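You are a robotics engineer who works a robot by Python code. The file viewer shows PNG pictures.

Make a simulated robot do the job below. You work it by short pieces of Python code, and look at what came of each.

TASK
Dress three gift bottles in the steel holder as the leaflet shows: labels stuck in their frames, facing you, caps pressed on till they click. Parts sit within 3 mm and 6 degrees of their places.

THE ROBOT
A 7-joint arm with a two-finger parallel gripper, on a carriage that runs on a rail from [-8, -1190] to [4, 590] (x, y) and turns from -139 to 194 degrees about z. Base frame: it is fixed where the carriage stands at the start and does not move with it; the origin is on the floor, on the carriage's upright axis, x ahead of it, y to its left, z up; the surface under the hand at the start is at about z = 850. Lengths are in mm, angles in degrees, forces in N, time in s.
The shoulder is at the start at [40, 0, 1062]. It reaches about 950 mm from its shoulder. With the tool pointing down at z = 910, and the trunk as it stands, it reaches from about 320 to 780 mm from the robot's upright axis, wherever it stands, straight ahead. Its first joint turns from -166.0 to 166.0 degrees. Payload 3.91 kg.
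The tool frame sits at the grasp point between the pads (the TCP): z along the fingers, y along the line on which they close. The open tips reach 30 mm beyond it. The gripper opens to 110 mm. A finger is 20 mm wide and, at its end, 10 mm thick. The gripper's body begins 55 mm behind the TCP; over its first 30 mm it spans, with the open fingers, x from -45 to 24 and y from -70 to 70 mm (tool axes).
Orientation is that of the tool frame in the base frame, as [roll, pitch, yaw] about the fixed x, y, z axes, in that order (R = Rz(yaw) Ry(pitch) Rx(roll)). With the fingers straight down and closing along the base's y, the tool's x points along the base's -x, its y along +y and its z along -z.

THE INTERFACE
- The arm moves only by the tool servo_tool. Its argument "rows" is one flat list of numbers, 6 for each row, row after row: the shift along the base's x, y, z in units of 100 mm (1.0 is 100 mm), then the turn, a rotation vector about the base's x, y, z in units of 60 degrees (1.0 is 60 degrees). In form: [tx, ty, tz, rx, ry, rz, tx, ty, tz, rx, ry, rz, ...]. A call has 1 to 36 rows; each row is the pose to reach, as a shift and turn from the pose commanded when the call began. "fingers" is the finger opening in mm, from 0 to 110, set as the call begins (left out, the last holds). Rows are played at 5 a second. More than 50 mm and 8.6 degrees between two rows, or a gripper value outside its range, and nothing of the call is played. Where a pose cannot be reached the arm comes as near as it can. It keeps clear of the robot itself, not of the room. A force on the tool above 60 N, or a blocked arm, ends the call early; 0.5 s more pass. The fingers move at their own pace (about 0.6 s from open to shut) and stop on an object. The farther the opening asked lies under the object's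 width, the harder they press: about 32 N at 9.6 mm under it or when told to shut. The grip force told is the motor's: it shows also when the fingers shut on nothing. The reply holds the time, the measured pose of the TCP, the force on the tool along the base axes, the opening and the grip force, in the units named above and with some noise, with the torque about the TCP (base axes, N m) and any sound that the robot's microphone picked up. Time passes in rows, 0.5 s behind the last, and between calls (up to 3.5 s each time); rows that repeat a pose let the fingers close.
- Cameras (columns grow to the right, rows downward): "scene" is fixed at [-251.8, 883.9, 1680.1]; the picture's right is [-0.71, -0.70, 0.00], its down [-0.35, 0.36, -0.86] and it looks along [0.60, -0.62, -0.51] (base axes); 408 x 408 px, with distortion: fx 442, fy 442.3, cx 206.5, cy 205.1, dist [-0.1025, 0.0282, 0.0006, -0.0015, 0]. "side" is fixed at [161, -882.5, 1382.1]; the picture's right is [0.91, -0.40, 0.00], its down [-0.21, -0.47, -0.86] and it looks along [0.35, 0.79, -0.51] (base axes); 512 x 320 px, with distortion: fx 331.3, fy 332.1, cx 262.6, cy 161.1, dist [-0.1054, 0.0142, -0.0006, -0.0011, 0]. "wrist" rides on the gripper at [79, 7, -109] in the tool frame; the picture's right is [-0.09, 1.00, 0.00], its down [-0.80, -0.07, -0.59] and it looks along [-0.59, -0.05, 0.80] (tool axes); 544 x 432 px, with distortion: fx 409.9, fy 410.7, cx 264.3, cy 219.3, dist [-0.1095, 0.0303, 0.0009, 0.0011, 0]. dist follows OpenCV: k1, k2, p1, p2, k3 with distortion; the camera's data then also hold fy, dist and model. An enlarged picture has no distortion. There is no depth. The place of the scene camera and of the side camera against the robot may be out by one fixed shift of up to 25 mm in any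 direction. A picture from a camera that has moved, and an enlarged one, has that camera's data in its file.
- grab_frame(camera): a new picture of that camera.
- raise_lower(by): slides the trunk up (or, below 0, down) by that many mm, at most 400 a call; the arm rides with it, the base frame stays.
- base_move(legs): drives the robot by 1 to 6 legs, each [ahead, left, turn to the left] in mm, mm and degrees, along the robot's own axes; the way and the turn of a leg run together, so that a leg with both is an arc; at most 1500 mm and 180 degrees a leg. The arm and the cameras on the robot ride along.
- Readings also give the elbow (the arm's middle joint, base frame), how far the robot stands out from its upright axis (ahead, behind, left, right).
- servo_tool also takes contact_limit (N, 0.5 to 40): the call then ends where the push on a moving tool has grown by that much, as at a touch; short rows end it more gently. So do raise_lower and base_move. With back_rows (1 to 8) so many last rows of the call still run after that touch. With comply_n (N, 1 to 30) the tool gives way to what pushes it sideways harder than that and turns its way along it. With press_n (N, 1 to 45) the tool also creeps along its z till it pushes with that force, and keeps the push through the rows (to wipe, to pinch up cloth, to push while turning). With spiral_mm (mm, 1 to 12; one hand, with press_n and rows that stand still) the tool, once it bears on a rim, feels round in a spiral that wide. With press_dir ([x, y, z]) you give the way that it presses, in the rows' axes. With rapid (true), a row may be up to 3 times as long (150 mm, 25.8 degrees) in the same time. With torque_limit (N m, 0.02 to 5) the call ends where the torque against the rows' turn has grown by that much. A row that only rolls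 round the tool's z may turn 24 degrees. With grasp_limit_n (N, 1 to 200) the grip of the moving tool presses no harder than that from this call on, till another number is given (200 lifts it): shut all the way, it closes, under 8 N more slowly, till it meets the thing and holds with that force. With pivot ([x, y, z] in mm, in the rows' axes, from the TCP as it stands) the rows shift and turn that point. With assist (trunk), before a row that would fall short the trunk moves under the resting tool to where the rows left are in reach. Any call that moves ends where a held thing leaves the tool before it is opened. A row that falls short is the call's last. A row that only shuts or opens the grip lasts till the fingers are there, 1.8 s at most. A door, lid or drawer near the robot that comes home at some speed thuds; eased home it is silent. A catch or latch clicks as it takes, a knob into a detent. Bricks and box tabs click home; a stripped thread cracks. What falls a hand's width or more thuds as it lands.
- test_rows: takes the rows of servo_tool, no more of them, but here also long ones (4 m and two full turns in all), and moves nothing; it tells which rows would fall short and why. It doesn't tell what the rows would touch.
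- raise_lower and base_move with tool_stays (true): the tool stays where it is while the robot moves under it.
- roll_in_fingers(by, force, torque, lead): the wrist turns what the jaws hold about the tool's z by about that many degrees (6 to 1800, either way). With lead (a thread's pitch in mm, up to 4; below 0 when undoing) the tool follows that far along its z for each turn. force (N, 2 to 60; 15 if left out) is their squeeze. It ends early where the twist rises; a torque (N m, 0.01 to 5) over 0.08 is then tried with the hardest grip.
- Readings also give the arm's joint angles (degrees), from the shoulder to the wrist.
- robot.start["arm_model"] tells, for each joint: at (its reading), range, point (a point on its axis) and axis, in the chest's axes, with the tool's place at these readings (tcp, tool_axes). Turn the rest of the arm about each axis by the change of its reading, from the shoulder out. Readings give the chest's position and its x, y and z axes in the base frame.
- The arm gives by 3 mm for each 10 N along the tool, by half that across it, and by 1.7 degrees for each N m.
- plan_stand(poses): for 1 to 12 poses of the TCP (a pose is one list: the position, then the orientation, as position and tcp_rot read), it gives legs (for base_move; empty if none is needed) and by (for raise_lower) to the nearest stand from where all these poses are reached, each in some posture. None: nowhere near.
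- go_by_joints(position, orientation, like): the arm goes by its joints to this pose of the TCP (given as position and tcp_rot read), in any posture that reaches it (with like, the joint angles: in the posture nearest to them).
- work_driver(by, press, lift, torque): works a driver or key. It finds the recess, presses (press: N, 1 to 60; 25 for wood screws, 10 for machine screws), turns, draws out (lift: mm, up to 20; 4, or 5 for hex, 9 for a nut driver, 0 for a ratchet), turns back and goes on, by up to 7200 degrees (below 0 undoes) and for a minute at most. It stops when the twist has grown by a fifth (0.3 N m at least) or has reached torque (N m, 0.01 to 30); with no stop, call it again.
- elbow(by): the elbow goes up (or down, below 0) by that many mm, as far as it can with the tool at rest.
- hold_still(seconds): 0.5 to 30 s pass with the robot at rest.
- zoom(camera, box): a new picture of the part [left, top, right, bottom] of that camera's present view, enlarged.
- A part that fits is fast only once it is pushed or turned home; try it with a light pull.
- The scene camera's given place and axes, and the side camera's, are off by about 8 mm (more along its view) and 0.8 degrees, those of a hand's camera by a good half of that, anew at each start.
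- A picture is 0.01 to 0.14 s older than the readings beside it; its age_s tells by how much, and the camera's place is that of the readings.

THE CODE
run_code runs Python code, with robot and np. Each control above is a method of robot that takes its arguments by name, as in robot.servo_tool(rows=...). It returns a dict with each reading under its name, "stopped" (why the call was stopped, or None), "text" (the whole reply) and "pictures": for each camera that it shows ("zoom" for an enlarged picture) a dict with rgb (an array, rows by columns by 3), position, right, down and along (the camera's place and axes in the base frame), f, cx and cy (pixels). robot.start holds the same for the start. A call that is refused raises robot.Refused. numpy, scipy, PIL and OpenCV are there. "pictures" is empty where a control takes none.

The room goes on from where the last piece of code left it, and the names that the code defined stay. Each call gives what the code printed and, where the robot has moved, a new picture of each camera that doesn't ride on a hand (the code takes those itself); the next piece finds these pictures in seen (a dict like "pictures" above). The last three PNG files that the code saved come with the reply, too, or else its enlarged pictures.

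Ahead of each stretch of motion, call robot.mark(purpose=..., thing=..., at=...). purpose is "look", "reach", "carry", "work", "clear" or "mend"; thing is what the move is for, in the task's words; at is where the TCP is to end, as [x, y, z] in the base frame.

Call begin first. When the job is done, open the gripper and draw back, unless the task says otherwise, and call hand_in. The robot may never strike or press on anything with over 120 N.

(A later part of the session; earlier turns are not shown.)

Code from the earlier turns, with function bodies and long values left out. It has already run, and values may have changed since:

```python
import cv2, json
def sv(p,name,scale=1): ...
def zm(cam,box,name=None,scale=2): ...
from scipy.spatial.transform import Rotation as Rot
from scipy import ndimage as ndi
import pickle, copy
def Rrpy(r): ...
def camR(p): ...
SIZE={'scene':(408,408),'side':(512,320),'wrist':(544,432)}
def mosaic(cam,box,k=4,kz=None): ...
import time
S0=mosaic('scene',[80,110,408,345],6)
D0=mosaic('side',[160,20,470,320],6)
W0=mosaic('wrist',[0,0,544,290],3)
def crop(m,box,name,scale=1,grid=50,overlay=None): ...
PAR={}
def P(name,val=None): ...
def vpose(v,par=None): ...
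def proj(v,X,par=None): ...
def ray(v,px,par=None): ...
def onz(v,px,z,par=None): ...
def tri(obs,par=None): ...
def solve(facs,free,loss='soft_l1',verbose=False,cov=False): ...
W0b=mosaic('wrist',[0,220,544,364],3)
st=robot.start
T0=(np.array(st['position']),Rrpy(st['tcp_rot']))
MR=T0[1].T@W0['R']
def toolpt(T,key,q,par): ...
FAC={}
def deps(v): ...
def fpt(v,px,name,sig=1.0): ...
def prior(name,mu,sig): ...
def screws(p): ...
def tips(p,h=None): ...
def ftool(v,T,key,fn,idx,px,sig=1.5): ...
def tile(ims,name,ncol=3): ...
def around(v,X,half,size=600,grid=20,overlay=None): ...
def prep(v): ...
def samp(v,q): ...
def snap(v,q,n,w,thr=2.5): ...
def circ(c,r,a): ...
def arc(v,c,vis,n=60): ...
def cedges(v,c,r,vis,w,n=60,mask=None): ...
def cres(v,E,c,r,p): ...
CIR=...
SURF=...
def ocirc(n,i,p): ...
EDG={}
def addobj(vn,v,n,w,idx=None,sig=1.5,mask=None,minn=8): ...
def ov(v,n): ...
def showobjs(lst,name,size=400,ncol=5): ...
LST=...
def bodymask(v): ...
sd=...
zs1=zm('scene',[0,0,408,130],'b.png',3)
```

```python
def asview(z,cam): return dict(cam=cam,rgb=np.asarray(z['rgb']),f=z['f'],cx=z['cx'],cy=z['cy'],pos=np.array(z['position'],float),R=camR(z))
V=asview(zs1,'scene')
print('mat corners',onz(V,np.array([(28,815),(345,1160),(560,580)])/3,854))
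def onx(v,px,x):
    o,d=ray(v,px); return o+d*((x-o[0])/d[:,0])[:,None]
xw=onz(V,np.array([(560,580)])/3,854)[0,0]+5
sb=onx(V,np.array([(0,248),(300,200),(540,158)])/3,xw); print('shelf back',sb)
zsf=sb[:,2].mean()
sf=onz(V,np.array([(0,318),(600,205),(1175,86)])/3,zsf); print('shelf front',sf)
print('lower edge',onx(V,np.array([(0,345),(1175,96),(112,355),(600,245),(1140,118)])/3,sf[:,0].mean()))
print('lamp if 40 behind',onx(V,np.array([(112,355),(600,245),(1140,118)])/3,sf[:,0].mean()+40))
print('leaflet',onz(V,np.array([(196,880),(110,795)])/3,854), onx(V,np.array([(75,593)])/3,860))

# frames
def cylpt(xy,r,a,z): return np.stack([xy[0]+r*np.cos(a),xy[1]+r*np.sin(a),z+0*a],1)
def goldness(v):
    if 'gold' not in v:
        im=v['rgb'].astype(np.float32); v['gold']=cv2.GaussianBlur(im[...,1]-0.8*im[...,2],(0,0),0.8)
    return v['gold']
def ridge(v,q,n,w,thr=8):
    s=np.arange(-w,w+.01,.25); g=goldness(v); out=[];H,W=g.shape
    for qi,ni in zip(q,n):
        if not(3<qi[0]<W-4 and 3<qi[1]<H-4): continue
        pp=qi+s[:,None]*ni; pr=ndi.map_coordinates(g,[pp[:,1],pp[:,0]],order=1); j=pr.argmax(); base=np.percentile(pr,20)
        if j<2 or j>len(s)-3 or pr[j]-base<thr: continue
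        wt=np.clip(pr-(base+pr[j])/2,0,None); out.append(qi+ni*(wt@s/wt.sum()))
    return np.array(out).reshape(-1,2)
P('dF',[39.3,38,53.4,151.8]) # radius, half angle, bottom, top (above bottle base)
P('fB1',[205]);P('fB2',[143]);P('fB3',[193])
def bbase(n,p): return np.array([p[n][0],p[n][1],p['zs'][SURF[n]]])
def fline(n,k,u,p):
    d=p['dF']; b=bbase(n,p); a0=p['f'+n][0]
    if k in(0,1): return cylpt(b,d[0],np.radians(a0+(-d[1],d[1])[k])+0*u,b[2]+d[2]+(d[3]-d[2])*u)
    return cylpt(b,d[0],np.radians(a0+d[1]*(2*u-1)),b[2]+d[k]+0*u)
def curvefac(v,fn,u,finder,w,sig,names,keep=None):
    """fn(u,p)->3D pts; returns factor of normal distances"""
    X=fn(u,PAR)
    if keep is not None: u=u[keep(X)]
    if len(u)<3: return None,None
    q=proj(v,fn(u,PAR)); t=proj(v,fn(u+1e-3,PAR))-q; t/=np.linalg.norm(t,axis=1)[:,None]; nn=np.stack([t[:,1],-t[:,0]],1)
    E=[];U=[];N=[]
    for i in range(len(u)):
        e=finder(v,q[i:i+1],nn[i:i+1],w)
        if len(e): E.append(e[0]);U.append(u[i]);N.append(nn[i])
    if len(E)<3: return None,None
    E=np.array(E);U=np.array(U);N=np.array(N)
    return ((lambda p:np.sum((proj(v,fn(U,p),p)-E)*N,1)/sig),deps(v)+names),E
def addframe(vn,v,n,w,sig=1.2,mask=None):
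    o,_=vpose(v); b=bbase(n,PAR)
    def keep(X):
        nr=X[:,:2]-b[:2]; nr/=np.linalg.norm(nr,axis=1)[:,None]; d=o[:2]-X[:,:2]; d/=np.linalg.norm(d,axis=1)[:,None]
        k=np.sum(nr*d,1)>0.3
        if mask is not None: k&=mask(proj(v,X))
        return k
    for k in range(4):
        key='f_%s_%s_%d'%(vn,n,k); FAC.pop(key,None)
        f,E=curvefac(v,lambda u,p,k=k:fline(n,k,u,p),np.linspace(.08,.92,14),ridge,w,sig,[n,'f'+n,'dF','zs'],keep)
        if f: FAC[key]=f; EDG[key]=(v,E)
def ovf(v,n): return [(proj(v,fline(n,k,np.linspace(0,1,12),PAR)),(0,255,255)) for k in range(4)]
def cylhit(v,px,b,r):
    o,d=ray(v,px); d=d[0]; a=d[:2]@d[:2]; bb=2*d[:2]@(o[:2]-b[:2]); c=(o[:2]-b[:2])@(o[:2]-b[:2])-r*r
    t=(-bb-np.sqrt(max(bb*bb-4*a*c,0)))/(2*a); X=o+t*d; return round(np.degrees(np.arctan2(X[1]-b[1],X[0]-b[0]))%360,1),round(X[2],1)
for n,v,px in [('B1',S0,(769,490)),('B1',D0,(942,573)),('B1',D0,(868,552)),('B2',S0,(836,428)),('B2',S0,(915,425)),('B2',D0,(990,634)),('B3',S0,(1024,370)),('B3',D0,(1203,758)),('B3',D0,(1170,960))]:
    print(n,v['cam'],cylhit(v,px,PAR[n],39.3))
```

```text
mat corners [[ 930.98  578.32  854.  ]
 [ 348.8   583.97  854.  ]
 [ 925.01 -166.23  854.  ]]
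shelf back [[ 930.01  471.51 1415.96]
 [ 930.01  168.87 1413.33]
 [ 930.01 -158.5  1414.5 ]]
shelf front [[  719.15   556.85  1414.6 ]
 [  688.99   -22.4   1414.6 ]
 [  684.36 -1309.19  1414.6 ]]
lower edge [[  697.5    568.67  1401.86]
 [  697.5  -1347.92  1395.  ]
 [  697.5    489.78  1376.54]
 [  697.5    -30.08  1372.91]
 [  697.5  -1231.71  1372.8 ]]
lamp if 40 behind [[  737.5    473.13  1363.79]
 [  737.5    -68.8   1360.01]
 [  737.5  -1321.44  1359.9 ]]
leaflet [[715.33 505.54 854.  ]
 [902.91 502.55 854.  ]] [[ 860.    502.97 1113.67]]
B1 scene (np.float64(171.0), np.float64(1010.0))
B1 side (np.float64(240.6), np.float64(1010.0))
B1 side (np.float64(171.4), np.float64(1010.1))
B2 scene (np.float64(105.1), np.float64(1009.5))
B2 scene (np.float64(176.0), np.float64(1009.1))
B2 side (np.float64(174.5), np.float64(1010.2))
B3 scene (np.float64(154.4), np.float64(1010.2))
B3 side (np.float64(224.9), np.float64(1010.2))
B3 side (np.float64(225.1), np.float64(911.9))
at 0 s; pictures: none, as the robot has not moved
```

```python
P('dF',[39.3,35.2,53.6,152]); P('fB1',[205.8]);P('fB2',[140.3]);P('fB3',[189.7])
P('dB',[38.3,184.5,14.7,209,12.3,236,36,13.8,197])
def silfac(vn,v,n,r_of,h0,h1,side,w,sig=1.5,tag='',mask=None,names=None):
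    def fn(u,p):
        b=bbase(n,p); o,_=vpose(v,p); r=r_of(p); d=o[:2]-b[:2]; a=np.arctan2(d[1],d[0])+side*np.arccos(r/np.linalg.norm(d))
        return cylpt(b,r,a+0*u,b[2]+h0+(h1-h0)*u)
    key='s_%s_%s_%d%s'%(vn,n,side,tag); FAC.pop(key,None)
    f,E=curvefac(v,fn,np.linspace(0,1,16),snap,w,sig,names or [n,'dF','zs'],(lambda X:mask(proj(v,X))) if mask else None)
    if f: FAC[key]=f; EDG[key]=(v,E)
for w in (3,2):
    for vn,v in (('S0',S0),('D0',D0)):
        for n in ('B1','B2','B3'):
            addframe(vn,v,n,w+1); addobj(vn,v,n,w,[2])
    for vn,v,n,s,h0,h1 in [('S0',S0,'B1',-1,30,170),('S0',S0,'B3',1,20,170),('D0',D0,'B3',1,30,170),('D0',D0,'B1',-1,15,70),('D0',D0,'B2',-1,10,45),('D0',D0,'B3',-1,10,45)]:
        silfac(vn,v,n,lambda p:p['dF'][0]-0.15,h0,h1,s,w)
    FAC['p_dB']=prior('dB',[38.3,184.5,14.7,209,12.3,236,36,13.8,197],[1]*9)
    sd=solve(list(FAC.values()),list(PAR),verbose=True,cov=True)
for n in ('dF','dB','B1','B2','B3','fB1','fB2','fB3'): print(n,PAR[n],sd[n])
rows=[0,0,0,0,0,0, 2.6,2.7,-2.6,0,-0.25,0]
r=robot.test_rows(rows=rows); print(r)
A1=mosaic('scene',[300,30,408,210],4); A2=mosaic('side',[0,0,260,240],3)
crop(A1,[0,0,3000,3000],'a.png',1.5,50); crop(A2,[0,0,3000,3000],'b.png',1.3,50)
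```

```text
cost 374.5 n 6656 rms 0.35
cost 354.5 n 6657 rms 0.34
dF [ 39.2   35.1   53.51 151.53] [0.17 0.14 0.24 0.56]
dB [ 38.3  184.5   14.7  209.    11.14 236.4   36.    13.8  197.  ] [1.   1.   1.   1.   0.16 0.86 1.   1.   1.  ]
B1 [706.51 -29.97] [1.54 1.33]
B2 [ 705.79 -142.83] [1.48 1.06]
B3 [ 705.17 -255.51] [1.45 0.89]
fB1 [204.69] [0.31]
fB2 [139.49] [0.41]
fB3 [189.76] [0.25]
{'stopped': None, 'text': 'every row is in reach', 'every row is in reach': '', 'pictures': {}}
at 0 s; pictures: scene, side, a.png, b.png
```

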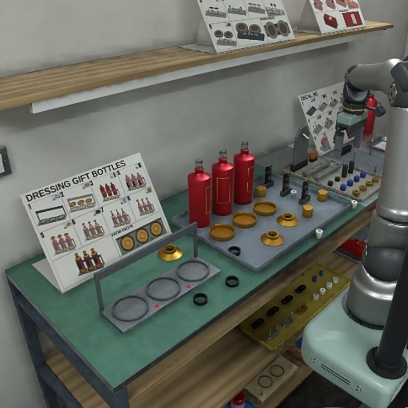

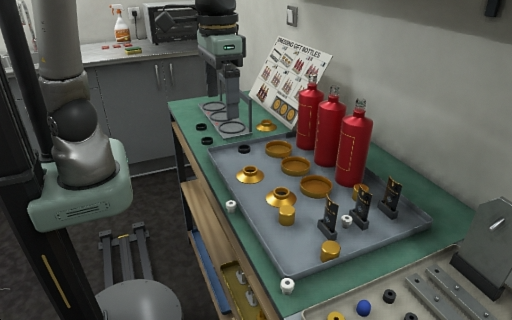

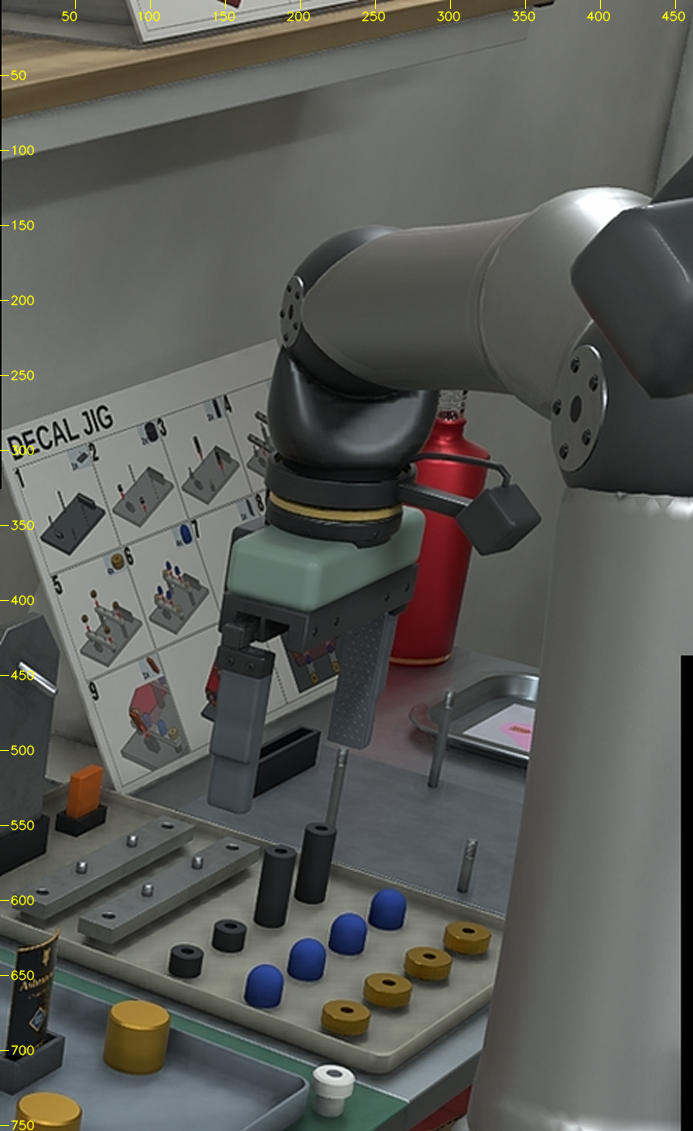

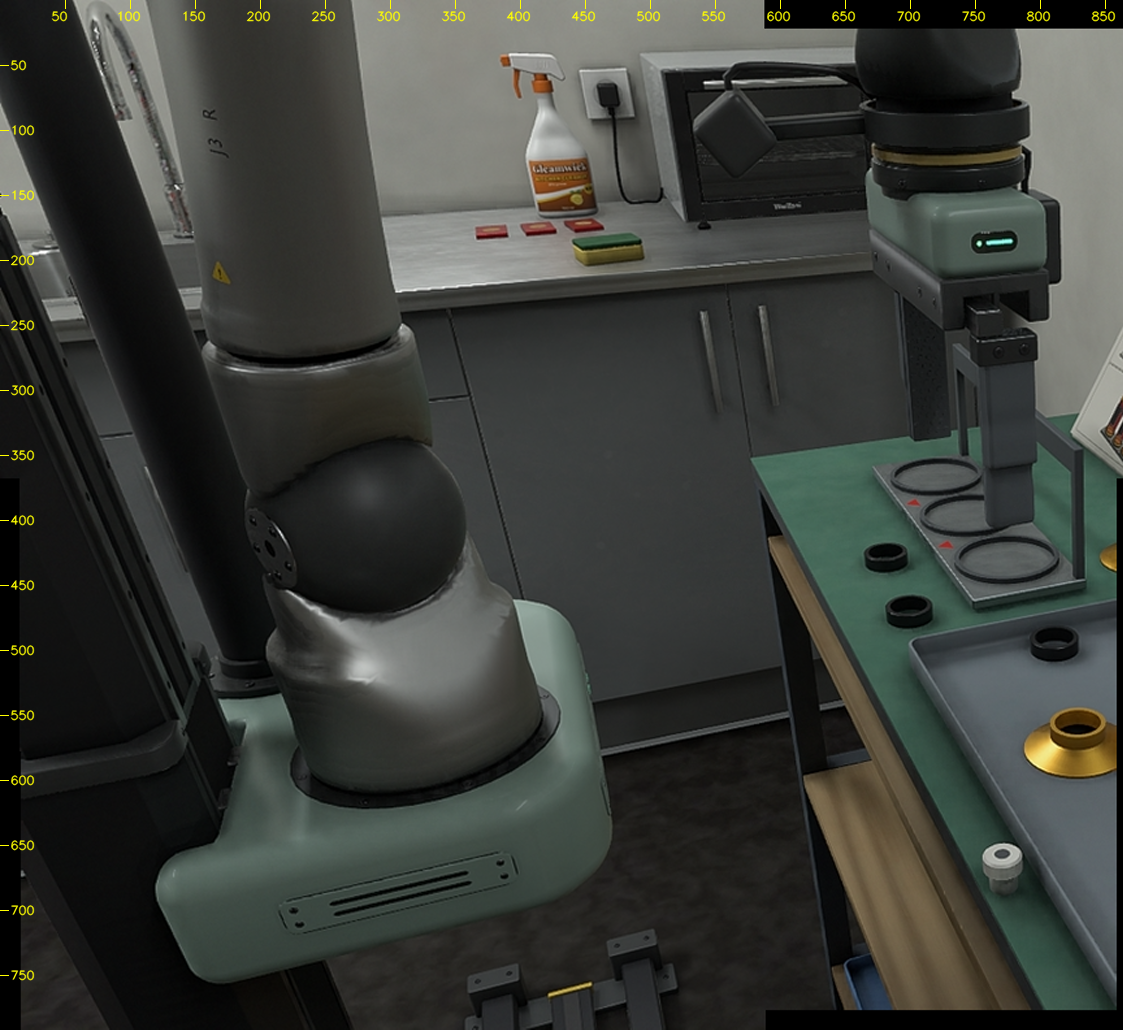

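```python
from scipy.spatial.transform import Slerp
AM=st['arm_model']; Q0=np.array(AM['at']); AX=np.array(AM['axis']); AX/=np.linalg.norm(AX,axis=1)[:,None]; PT=np.array(AM['point'])
def fk(q,chest=np.array([0,0,1061.1])):
    R=np.eye(3); t=np.zeros(3); pts=[]
    for i in range(7):
        pts.append(R@PT[i]+t+chest)
        Ri=cv2.Rodrigues(AX[i]*np.radians(q[i]-Q0[i]))[0]; t=R@(PT[i]-Ri@PT[i])+t; R=R@Ri
    return R@np.array(AM['tcp'])+t+chest, R@np.array(AM['tool_axes']).T, np.array(pts)
R0=np.diag([-1.,1,-1])
def Rz(a): return Rot.from_euler('z',a,degrees=True).as_matrix()
def Ry(a): return Rot.from_euler('y',a,degrees=True).as_matrix()
def Rx(a): return Rot.from_euler('x',a,degrees=True).as_matrix()
def ori(tilt=0,yaw=0): return Rz(yaw)@Ry(-tilt)@R0
def rv(R): return np.degrees(Rot.from_matrix(R).as_rotvec())
CMD=[np.array([336.7,-304.5,1181.9]),R0.copy()]
LAST=[st]; LOG=[]
def meas(r=None):
    r=r or LAST[0]; return np.array(r['position'],float),Rrpy(r['tcp_rot'])
def plan(wps,v=40,w=7,blend=40,ramp=2.5,start=None):
    """smooth path through waypoints [(pos,R[,blend])], sampled in rows"""
    s0=start or CMD
    Ps=[np.array(s0[0],float)]+[np.array(a[0],float) for a in wps]; Rs=[s0[1]]+[a[1] for a in wps]
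    bl=[0]+[(a[2] if len(a)>2 else blend) for a in wps]
    n=len(Ps); sl=Slerp(np.arange(n),Rot.from_matrix(np.array(Rs)))
    def pos(u): i=min(int(u),n-2); return Ps[i]+(Ps[i+1]-Ps[i])*(u-i)
    L=[max(np.linalg.norm(Ps[i+1]-Ps[i]),np.linalg.norm(rv(Rs[i+1]@Rs[i].T))*v/w,1e-6) for i in range(n-1)]
    U=[];X=[];u0=0
    for i in range(1,n):
        if i<n-1 and bl[i]>0:
            a=i-min(bl[i]/L[i-1],1-(u0-(i-1)),0.5 if i>1 else 0.9); b=i+min(bl[i]/L[i],0.5 if i<n-2 else 0.9)
        else: a=b=i
        for u in np.linspace(u0,a,30): U.append(u);X.append(pos(u))
        if b>a:
            for t in np.linspace(0,1,20): U.append((1-t)**2*a+2*t*(1-t)*i+t*t*b); X.append((1-t)**2*pos(a)+2*t*(1-t)*Ps[i]+t*t*pos(b))
        u0=b
    U=np.clip(U,0,n-1);X=np.array(X); RR=sl(U)
    ds=np.maximum(np.linalg.norm(np.diff(X,axis=0),axis=1)/v,np.degrees((RR[1:]*RR[:-1].inv()).magnitude())/w)+1e-9
    S=np.r_[0,np.cumsum(ds)]; tot=S[-1]
    N=int(np.ceil(tot+ramp)) if tot>ramp else max(1,int(np.ceil(2*np.sqrt(tot*ramp))))
    k=np.arange(N)+.5; sp=np.minimum(np.minimum(k,N-k)/ramp,1); s=np.cumsum(sp)/sp.sum()*tot
    return [(np.array([np.interp(x,S,X[:,j]) for j in range(3)]),sl(np.interp(x,S,U)).as_matrix()) for x in s]
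def torows(ps,start=None):
    s0=start or CMD; out=[]
    for p,R in ps: out+=list((p-s0[0])/100)+list(rv(R@s0[1].T)/60)
    return [float(x) for x in out]
def report(r,full=False):
    p,R=meas(r)
    print('t',r['time_s'],'pos',p,'err',p-CMD[0],rv(R@CMD[1].T),'F',r['force'],'M',r['moment'],'gap',r['finger_gap'],'grip',r['gripper_force'],'q',np.round(r['joint angles']).astype(int).tolist(),'stop',r['stopped'])
    std=set(st)
    ex={k:v for k,v in r.items() if k not in std}
    if ex: print('   extra',ex)
    if full: print(r['text'])
def play(ps,full=False,**kw):
    for i in range(0,len(ps),36):
        ch=ps[i:i+36]
        r=robot.servo_tool(rows=torows(ch),**kw); LAST[0]=r
        if r['stopped'] or any(k in kw for k in ('press_n','comply_n')): CMD[:]=meas(r)
        else: CMD[:]=[ch[-1][0].copy(),ch[-1][1].copy()]
        LOG.append((copy.deepcopy(CMD),{k:v for k,v in r.items() if k!='pictures'})); report(r,full)
        if r['stopped']: break
    return r
def go(wps,v=40,w=7,blend=40,ramp=2.5,hold=0,**kw):
    ps=plan(wps,v,w,blend,ramp); ps+= [ps[-1]]*hold
    return play(ps,**kw)
def test(wps,start=None):
    ps=plan(wps); ps=ps if len(ps)<=36 else [ps[int(round(i))] for i in np.linspace(0,len(ps)-1,36)]
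    return robot.test_rows(rows=torows(ps))['text']
def grip(f,n=1,**kw): return play([(CMD[0].copy(),CMD[1].copy())]*n,fingers=float(f),**kw)
def mark(purpose,thing,at): robot.mark(purpose=purpose,thing=thing,at=[float(round(x,1)) for x in at])
def up(p,d): return np.array(p,float)+[0,0,d]
def tcp_for(xy,ztip,R,back=4):
    """TCP so that the tip centre is at height ztip and the pad point 'back' mm above the tip is over xy"""
    z=R[:,2]; p=np.array([xy[0],xy[1],0.])-(30-back)*z; p[2]=ztip-30*z[2]; return p
RO=ori(12)
g=tcp_for(PAR['O3'],PAR['zs'][1]+9.7,RO); print(g)
print(test([(up(g,60),RO)]))
mark('reach','coaster',g)
r=go([(up(g,110)-[15,0,0],RO),(up(g,55),RO)],fingers=98,full=True)
print(r['pictures'].keys())
```

```text
[ 592.14 -254.82  898.14]
every row is in reach
t 2.9 pos [ 590.9 -256.9  953.3] err [-1.24 -2.08  0.16] [-0.2  -0.   -0.04] F [-0.5, -0.3, 0.4] M [0.01, 0.02, -0.01] gap 98.1 grip 0.0 q [37, 38, 15, 90, -6, 42, -22] stop None
   extra {"joints allow a turn about the tool's z of": [240.0, -190.0]}
time_s: 2.9
position: [590.9, -256.9, 953.3]
tcp_rot: [-179.8, 12.0, -180.0]
force: [-0.5, -0.3, 0.4]
moment: [0.01, 0.02, -0.01]
finger_gap: 98.1
gripper_force: 0.0
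joint angles: [36.8, 38.0, 14.6, 90.1, -5.6, 42.1, -22.2]
elbow: [256.2, -151.9, 1339.6]
joints allow a turn about the tool's z of: [240.0, -190.0]
trunk travel left (down, up): [-507.0, 83.0]
robot x, y, heading: [0.0, -1.1, 0.2]
stands out: [623.0, 209.0, 800.0, 1401.0]
chest position: [0.1, 0.8, 1061.1]
chest axes: [[1.0, 0.0, 0.0], [0.0, 1.0, 0.0], [0.0, 0.0, 1.0]]
dict_keys([])
at 3 s; pictures: scene, side
```

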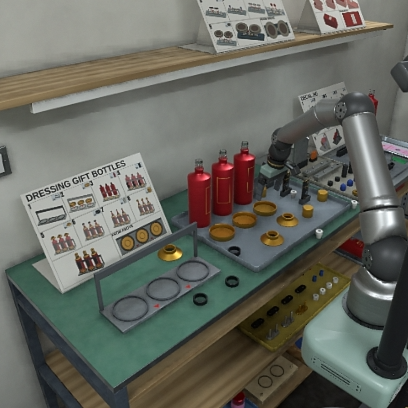

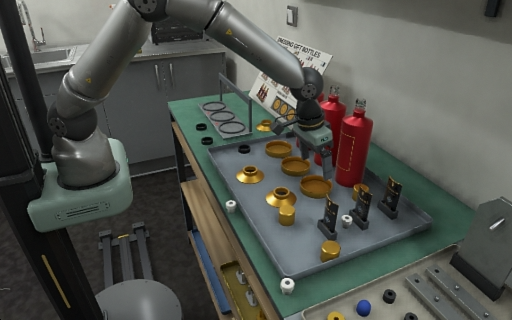

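```python
VIEWS={}; POSES={'0':T0}
def fixedbox(cam,X,margin=8):
    p=st['pictures'][cam]; v=dict(cam=cam,pos=np.array(p['position'],float),R=camR(p),f=1.,cx=0.,cy=0.)
    q=proj(v,X); r2=(q**2).sum(1); d=p['dist']; q=q*(1+d[0]*r2+d[1]*r2**2)[:,None]*p['f']+[p['cx'],p['cy']]
    W,H=SIZE[cam]; return [max(q[:,0].min()-margin,0),max(q[:,1].min()-margin,0),min(q[:,0].max()+margin,W),min(q[:,1].max()+margin,H)]
def newkey(key):
    POSES[key]=meas(); P('dv_'+key,np.zeros(6)); FAC['p_dv'+key]=prior('dv_'+key,np.zeros(6),[.3,.3,.3,.08,.08,.08])
def wview(key,k=2,box=(0,0,544,275)):
    if key not in POSES: newkey(key)
    v=mosaic('wrist',list(box),k); v['key']=key; v['tcp']=POSES[key][0]; VIEWS['W'+key]=v; return v
def fview(cam,key,X,k=6,margin=8):
    v=mosaic(cam,fixedbox(cam,X,margin),k); VIEWS[{'scene':'S','side':'D'}[cam]+key]=v; return v
W1=wview('1',3)
T=POSES['1']; print(T[1].T@(W1['pos']-T[0]), rv((T[1].T@W1['R'])@MR.T))
hand=toolpt(T,None,[[24,-60,-70],[24,60,-70],[0,-60,35],[0,60,35],[-24,60,-70],[-24,-60,-70]],PAR)
S1=fview('scene','1',hand); D1=fview('side','1',hand)
o=[]
for n in SURF:
    if n[0] in 'OKC': o+=ov(W1,n)
o.append((proj(W1,toolpt(T,'1',tips(PAR,49.05),PAR)),(0,255,255)))
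crop(W1,[0,0,3000,3000],'a.png',1,100,o)
ims=[]
for v in (S1,D1):
    o=[(proj(v,toolpt(T,'1',np.vstack([screws(PAR),tips(PAR,49.05)]),PAR)),(0,255,255))]
    ims.append(around(v,toolpt(T,'1',[0,0,-20],PAR),150,900,20,o))
tile(ims,'b.png',2)
```

```text
[  78.16    8.62 -108.96] [-0.07  0.12 -0.02]
at 3 s; pictures: a.png, b.png
```

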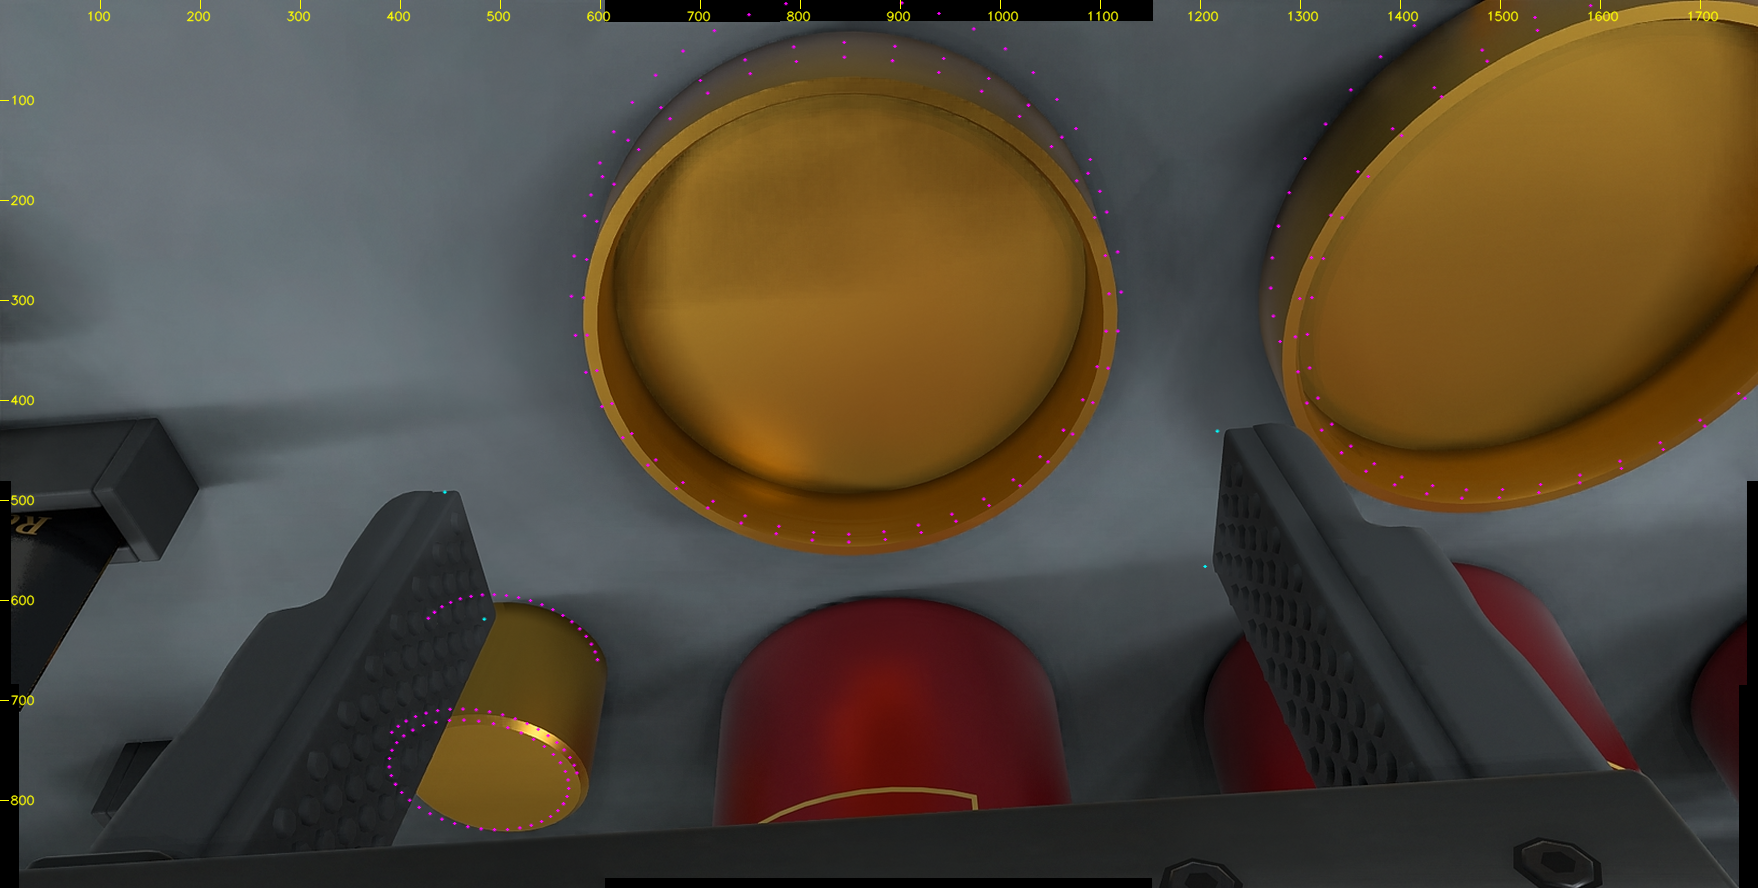

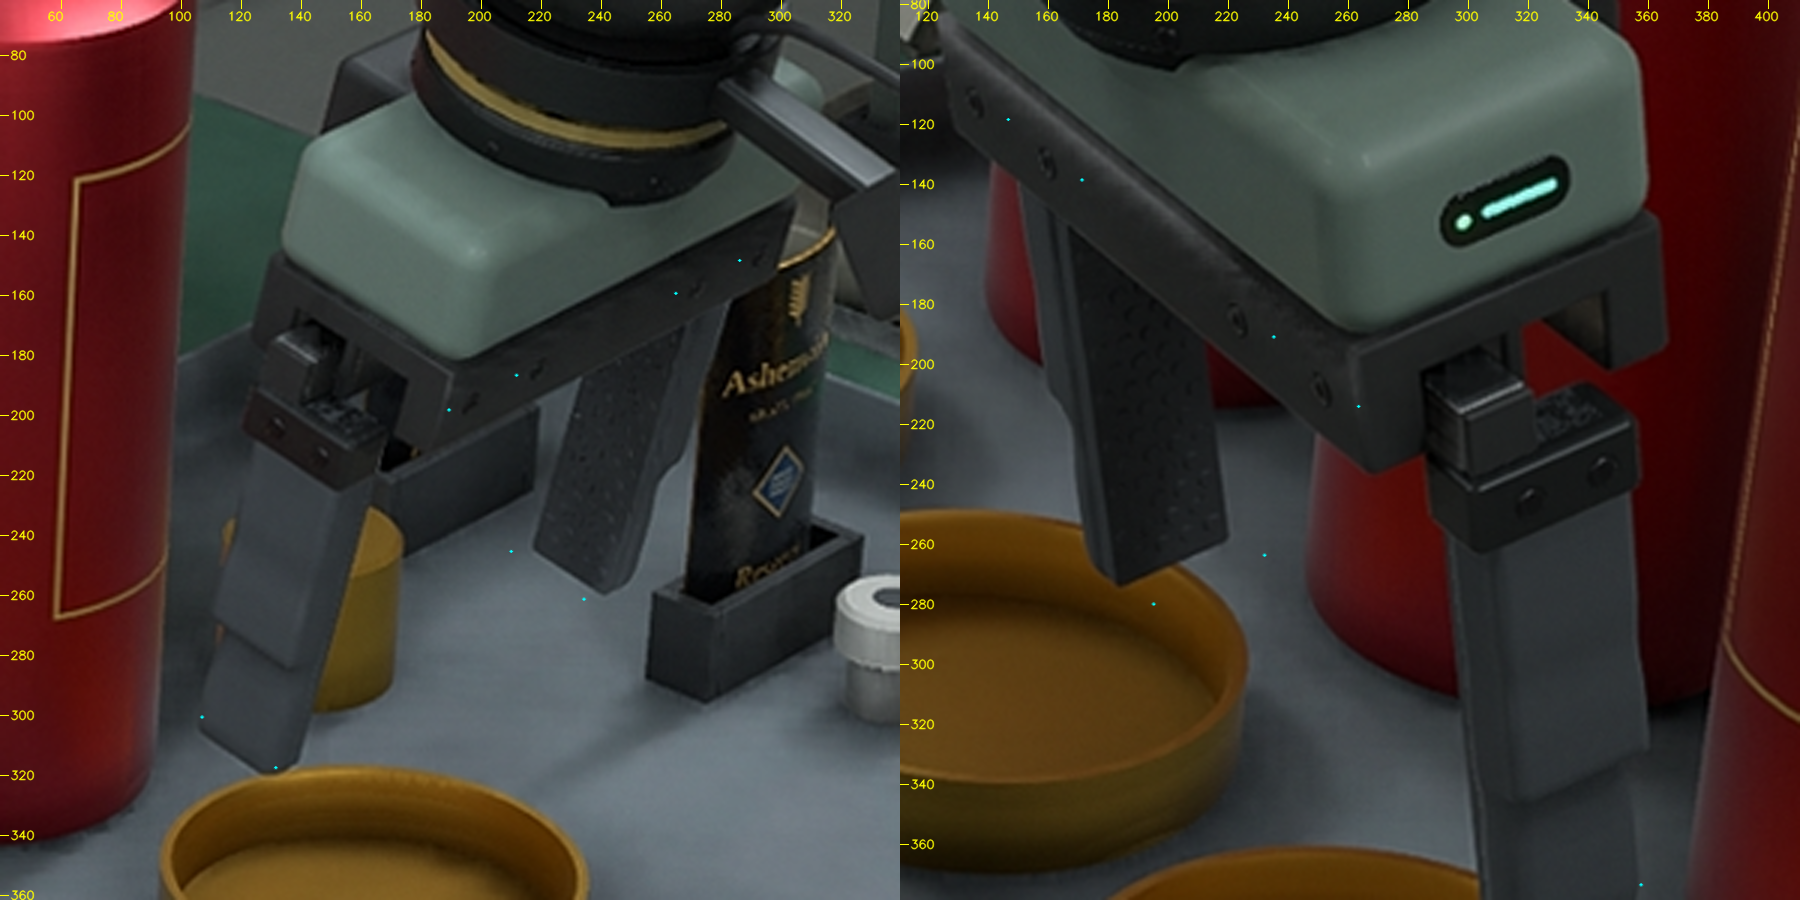

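```python
MP=np.array([78.8,7.6,-109.3]); MR=Rot.from_matrix([T0[1].T@W0['R'],POSES['1'][1].T@W1['R']]).mean().as_matrix()
def tool_from_cam(pos,R):
    Rt=R@MR.T; return pos-Rt@MP,Rt
def now():
    z=robot.grab_frame(camera='wrist')['pictures']['wrist']; return tool_from_cam(np.array(z['position'],float),camR(z))
def newkey(key):
    POSES[key]=now(); P('dv_'+key,np.zeros(6)); FAC['p_dv'+key]=prior('dv_'+key,np.zeros(6),[.25,.25,.25,.06,.06,.06])
T1old=POSES['1']
def tpx(v,X,half,size,px):
    c=proj(v,X)[0]; l=max(int(c[0]-half),0); t=max(int(c[1]-half),0); s=size/(2*half)
    return (np.array(px,float)+.5)/s-.5+[l,t]
Xc=toolpt(T1old,'1',[0,0,-20],PAR)
s_sc=tpx(S1,Xc,150,900,[(470,404),(538,371),(697,289),(760,258)]); s_tp=tpx(S1,Xc,150,900,[(533,549),(606,596)])
d_sc=tpx(D1,Xc,150,900,[(75,100),(147,161),(337,319),(421,388)]); d_tp=tpx(D1,Xc,150,900,[(218,587),(329,539)])
newkey('1'); T1=POSES['1']; T0=tool_from_cam(W0['pos'],W0['R']); POSES['0']=T0
print('T0',T0[0],rv(T0[1]@R0.T),'T1',T1[0],rv(T1[1]@RO.T),'cmd',CMD[0])
print('fk0',fk(st['joint angles'])[0],'fk1',fk(LAST[0]['joint angles'])[0])
W0['tcp']=W0b['tcp']=T0[0]; W1['tcp']=T1[0]
FAC['ws']=ftool(W0b,T0,'0',screws,[0,1,2,3],[(45.5,250.5),(366,232),(1186.5,184),(1543.5,163.5)])
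FAC['wt']=ftool(W0,T0,'0',tips,[0,1,2,3],[(414,494),(455,618),(1273,425),(1257,562)],2.5)
FAC['ds']=ftool(D0,T0,'0',screws,[3,2,1,0],[(262.5,233),(280.5,248),(330,286),(352.5,304)])
FAC['dt']=ftool(D0,T0,'0',tips,[2,3],[(322,518),(378,511)])
FAC['ss']=ftool(S0,T0,'0',screws,[3,2,1,0],[(1650.5,129),(1672,118.5),(1723,94),(1743,85)])
FAC['st']=ftool(S0,T0,'0',tips,[1,0],[(1663,238),(1698,247)])
tp1=lambda p:tips(p,p['tg'][6]-6.0)
FAC['ss1']=ftool(S1,T1,'1',screws,[3,2,1,0],s_sc); FAC['st1']=ftool(S1,T1,'1',tp1,[1,0],s_tp)
FAC['ds1']=ftool(D1,T1,'1',screws,[3,2,1,0],d_sc); FAC['dt1']=ftool(D1,T1,'1',tp1,[2,3],d_tp)
FAC['wt1']=ftool(W1,T1,'1',tp1,[0,1,2,3],[(458,491),(496,615),(1226,430),(1213,565)],2.5)
# rough rim points of O3 in W1
E=np.array([(583,310),(850,76),(1117,315),(845,556)],float)
FAC['tmp']=((lambda p,E=E:cres(W1,E,*ocirc('O3',0,p),p)/2),deps(W1)+['O3','dO','zs'])
sd=solve(list(FAC.values()),list(PAR),verbose=True,cov=True); del FAC['tmp']
def fingermask(v,gap):
    T=POSES[v['key']]; m=np.ones(v['rgb'].shape[:2],np.uint8)
    for s in (-1,1):
        for z0,z1,th in ((31,5,11.5),(8,-45,16)):
            q=proj(v,toolpt(T,v['key'],[[x,s*(gap/2+y),z] for x in(-11.5,11.5) for y in(-1.2,th) for z in(z0,z1)],PAR))
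            cv2.fillConvexPoly(m,cv2.convexHull(np.round(q).astype(np.int32)),0)
    b=bodymask(v); H,W=m.shape; dark=ndi.binary_dilation(v['rgb'].sum(2)==0,iterations=3) if False else None
    def f(q):
        i=np.clip(np.round(q).astype(int),0,[W-1,H-1]); return (m[i[:,1],i[:,0]]>0)&b(q)&(q[:,1]>25*v['f']/1230)
    return f
m1=fingermask(W1,98)
for w in (6,3):
    for n in ('O3','O2','C3'): addobj('W1',W1,n,w,[0,1] if n[0]=='O' else [0],sig=2.5,mask=m1)
    sd=solve(list(FAC.values()),list(PAR),verbose=True,cov=True)
def summ(names):
    for n in names: print(n,PAR[n],sd.get(n))
summ([n for n in PAR if not n.startswith('pt_')])
for k in ('ws','wt','ds','dt','ss','st','ss1','st1','ds1','dt1','wt1'): print(k,FAC[k][0](PAR))
crop(W1,[0,0,3000,3000],'a.png',1,100,ov(W1,'O3')+ov(W1,'O2')+ov(W1,'C3')+ovf(W1,'B3'))
```

```text
T0 [ 336.22 -304.78 1183.05] [-0.04  0.04 -0.01] T1 [ 591.51 -255.8   952.99] [-0.16  0.06 -0.03] cmd [ 592.14 -254.82  953.14]
fk0 [ 337.11 -304.27 1181.64] fk1 [ 591.1  -255.36  952.15]
cost 370.9 n 6699 rms 0.35
cost 382.7 n 6914 rms 0.35
cost 382.0 n 6914 rms 0.35
cam_scene [-12.15   0.4  -12.62   0.7   -0.55  -0.09] [1.91 0.81 2.59 0.02 0.07 0.04]
cam_side [-1.99 -6.86 15.67 -0.14  0.52 -0.04] [1.02 0.51 1.35 0.02 0.07 0.04]
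cam_wrist [ 2.09  6.34 -5.63  0.36 -0.37 -0.21] [0.12 0.34 0.56 0.07 0.06 0.05]
dv_0 [ 0.62 -0.17  0.15 -0.01 -0.02 -0.04] [0.48 0.29 0.3  0.05 0.06 0.06]
tg [ 23.29 -64.25  46.    25.22   9.74  29.93  55.82] [0.25 0.55 0.16 0.1  0.12 0.4  0.2 ]
zs [850.76 854.62 862.26] [0.64 0.63 0.64]
dP [ 4.9  26.48 12.5  24.97 15.46  8.67] [0.03 0.11 0.04 0.11 0.12 0.08]
dC [17.97 33.93 19.69 32.64] [0.05 0.11 0.09 0.12]
dK [20.45 16.85 22.25 11.3  39.93  1.37] [0.06 0.05 0.08 0.11 0.09 0.11]
dR [20.37 16.3  12.28] [0.06 0.06 0.09]
dO [43.57 41.52 16.92] [0.09 0.08 0.08]
dH [49.19 44.64  5.64] [0.1 0.1 0.1]
P1 [ 362.35 -247.07] [0.5  0.31]
P2 [ 377.36 -516.2 ] [0.59 0.52]
P3 [ 586.96 -413.76] [0.5  0.38]
C1 [ 469.66 -337.85] [0.45 0.28]
C2 [ 496.49 -481.04] [0.52 0.45]
C3 [ 687.37 -338.37] [0.57 0.4 ]
K1 [ 465.36 -122.  ] [0.48 0.37]
K2 [ 498.28 -254.16] [0.43 0.26]
K3 [651.51 169.29] [0.75 0.8 ]
R1 [422.54 256.  ] [0.8  0.94]
R2 [411.31 137.47] [0.69 0.76]
R3 [504.36  24.7 ] [0.57 0.57]
O1 [604.99 -25.15] [0.56 0.51]
O2 [ 604.13 -140.02] [0.49 0.36]
O3 [ 603.29 -254.83] [0.46 0.28]
H1 [523.28 420.09] [0.98 1.19]
H2 [522.27 305.28] [0.86 1.01]
H3 [521.53 190.4 ] [0.73 0.82]
B1 [714.62 -25.99] [0.64 0.57]
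B2 [ 713.7  -140.92] [0.58 0.47]
B3 [ 712.89 -255.67] [0.55 0.39]
dB [ 38.3  184.5   14.7  209.    11.36 240.68  36.    13.8  197.  ] [1.   1.   1.   1.   0.16 0.43 1.   1.   1.  ]
dF [ 39.92  35.1   54.41 154.25] [0.11 0.14 0.17 0.29]
fB1 [204.6] [0.3]
fB2 [139.41] [0.4]
fB3 [189.68] [0.23]
dv_1 [-0.35  0.11 -0.1   0.02  0.03 -0.02] [0.36 0.24 0.25 0.05 0.06 0.05]
ws [ 0.    0.28 -0.07  0.11 -0.06  0.1  -0.07 -0.16]
wt [-0.04 -0.    0.02  0.46 -0.02  0.31  0.01 -0.66]
ds [-0.5  -0.25 -0.24 -0.57 -0.4   0.   -0.43 -0.18]
dt [-0.54 -0.38 -0.11 -1.03]
ss [ 0.03  0.4   0.11  0.4  -0.07  0.33  0.08 -0.21]
st [-0.32 -0.43 -1.09  0.12]
ss1 [-0.45  0.42 -0.62  0.04 -0.69  0.07 -0.57 -0.32]
st1 [-0.92 -0.02 -0.96  0.09]
ds1 [-0.29  0.91 -0.    0.73  0.12  0.39  0.17  0.42]
dt1 [0.24 0.65 0.16 0.53]
wt1 [ 0.13 -0.21  0.26  0.44 -0.4  -0.16 -0.24 -0.55]
at 3 s; pictures: a.png
```

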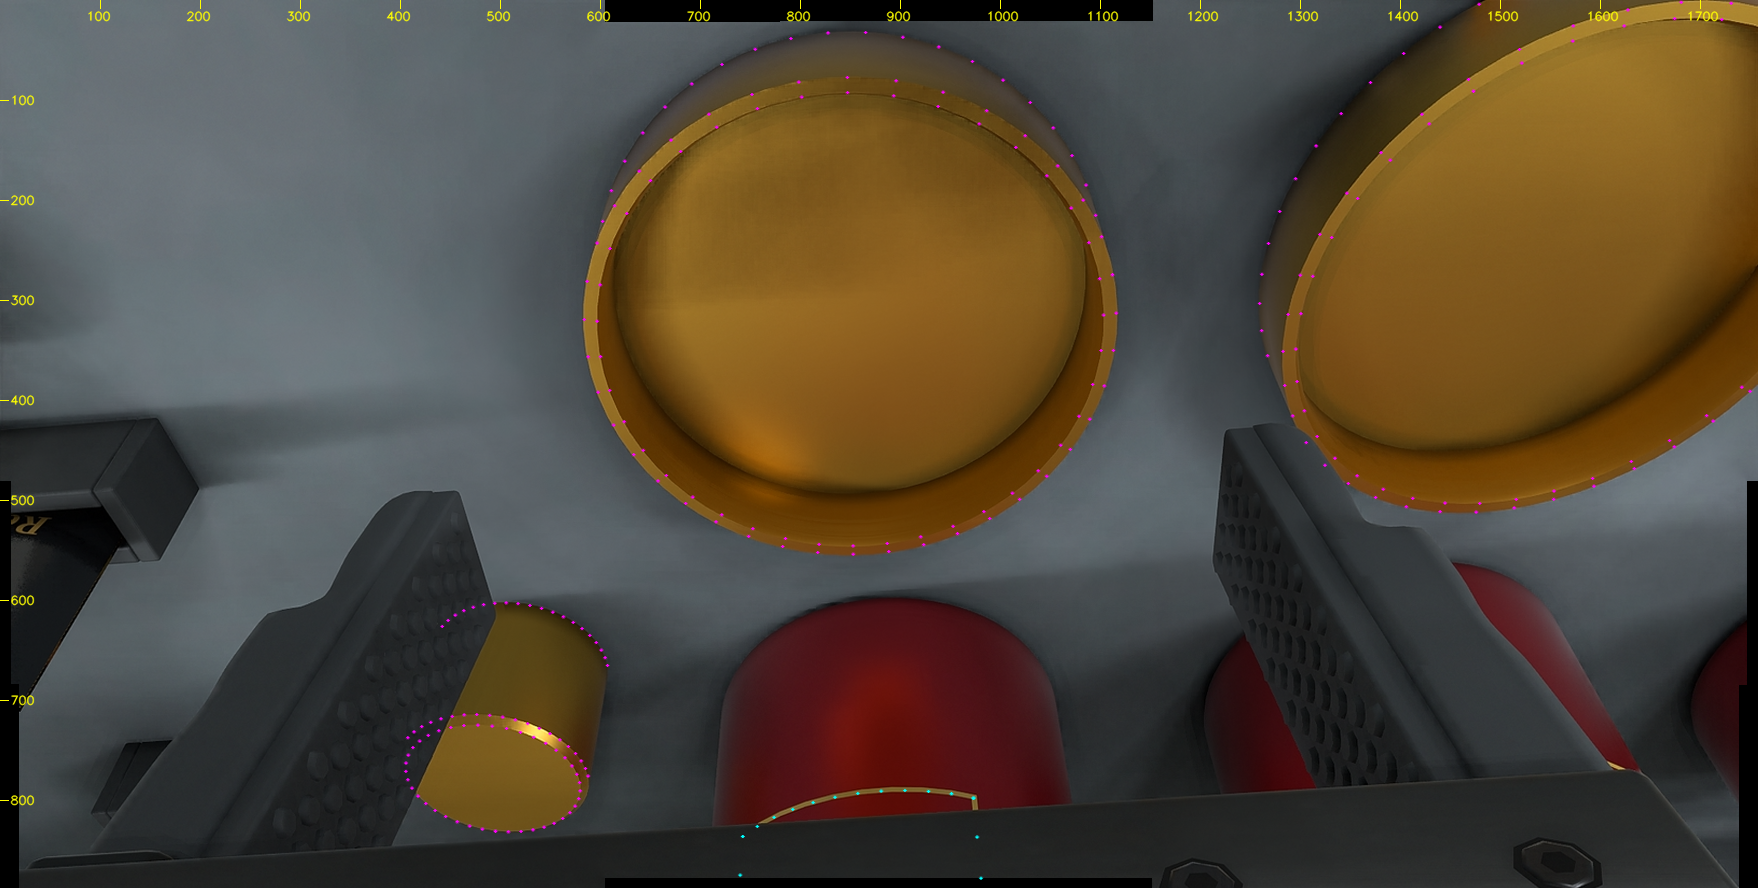

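```python
def cur(key):
    T=POSES[key]; d=PAR['dv_'+key]; return T[0]+d[:3], cv2.Rodrigues(np.radians(d[3:]))[0]@T[1]
def newkey(key):
    T=now(); POSES[key]=T; P('dv_'+key,np.zeros(6)); m=meas()
    mu=np.r_[(m[0]-T[0])/2,rv(m[1]@T[1].T)/2]; PAR['dv_'+key]=mu.copy()
    FAC['p_dv'+key]=prior('dv_'+key,mu,[.45,.45,.45,.07,.07,.07])
for k,rr in (('0',st),('1',LAST[0])):
    m=meas(rr);T=POSES[k]; FAC['p_dv'+k]=prior('dv_'+k,np.r_[(m[0]-T[0])/2,rv(m[1]@T[1].T)/2],[.45,.45,.45,.07,.07,.07])
FAC['p_tg']=prior('tg',[24.3,-65,48,27,9.7,30,55.5],[1,20,20,20,0.5,0.4,0.6])
sd=solve(list(FAC.values()),list(PAR),verbose=True,cov=True)
def sync(key):
    c=cur(key); print('sync',c[0]-CMD[0],rv(c[1]@CMD[1].T)); CMD[0]=c[0].copy()
sync('1'); summ(['O3','zs','dO','dH','H1','cam_wrist','tg'])
g=tcp_for(PAR['O3'],PAR['zs'][1]+9.7,RO)
go([(up(g,25),RO,15),(g,RO)],v=25)
r=grip(82)
print(now()[0]-CMD[0])
```

```text
cost 378.7 n 6914 rms 0.35
sync [-1.67 -1.11 -0.13] [-0.15  0.08 -0.05]
O3 [ 602.51 -255.08] [0.71 0.49]
zs [851.19 855.04 862.66] [0.77 0.76 0.76]
dO [43.45 41.41 16.87] [0.11 0.11 0.09]
dH [49.04 44.51  5.63] [0.13 0.12 0.1 ]
H1 [522.59 417.91] [1.21 1.71]
cam_wrist [ 2.08  6.22 -5.29  0.34 -0.37 -0.21] [0.13 0.34 0.61 0.07 0.06 0.05]
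tg [ 23.31 -64.05  45.89  25.16   9.72  29.99  55.79] [0.25 0.56 0.17 0.11 0.12 0.4  0.21]
t 4.3 pos [ 598.5 -255.1  894.2] err [ 1.4  -0.02  0.12] [-0.2  -0.   -0.04] F [0.3, -1.3, -0.3] M [0.01, -0.02, 0.01] gap 98.2 grip 0.3 q [36, 44, 15, 90, -8, 36, -20] stop None
   extra {"joints allow a turn about the tool's z of": [240.0, -190.0]}
t 5.0 pos [ 598.5 -255.1  894.2] err [ 1.4  -0.02  0.12] [-0.2  -0.   -0.04] F [-0.3, -0.5, 0.3] M [0.02, 0.02, -0.01] gap 81.9 grip 0.1 q [36, 44, 15, 90, -8, 36, -20] stop None
   extra {'mean force': [0.08, 0.19, -0.11], "joints allow a turn about the tool's z of": [240.0, -190.0]}
[ 2.18  1.06 -1.02]
at 5 s; pictures: scene, side
```

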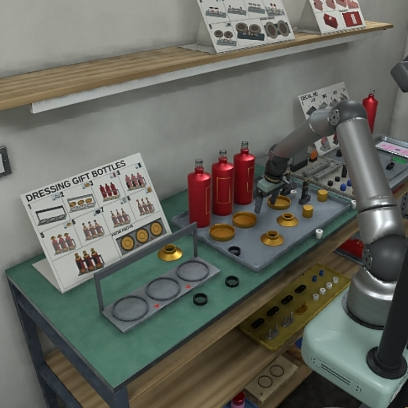

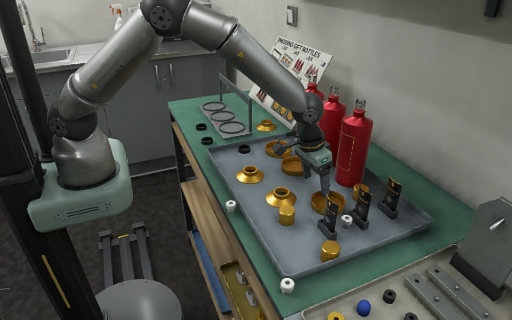

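```python
W2=wview('2',2)
XX=np.array([[540,-180,855],[660,-180,900],[540,-400,855],[660,-400,900],[600,-250,980]])
S2=fview('scene','2',XX); D2=fview('side','2',XX)
crop(W2,[0,0,3000,3000],'a.png',1.3,100,ov(W2,'O3'))
crop(S2,[0,0,3000,3000],'b.png',1.5,100,ov(S2,'O3')+ov(S2,'P3')); crop(D2,[0,0,3000,3000],'c.png',1.5,100,ov(D2,'O3')+ov(D2,'P3'))
```

```text
at 5 s; pictures: a.png, b.png, c.png
```

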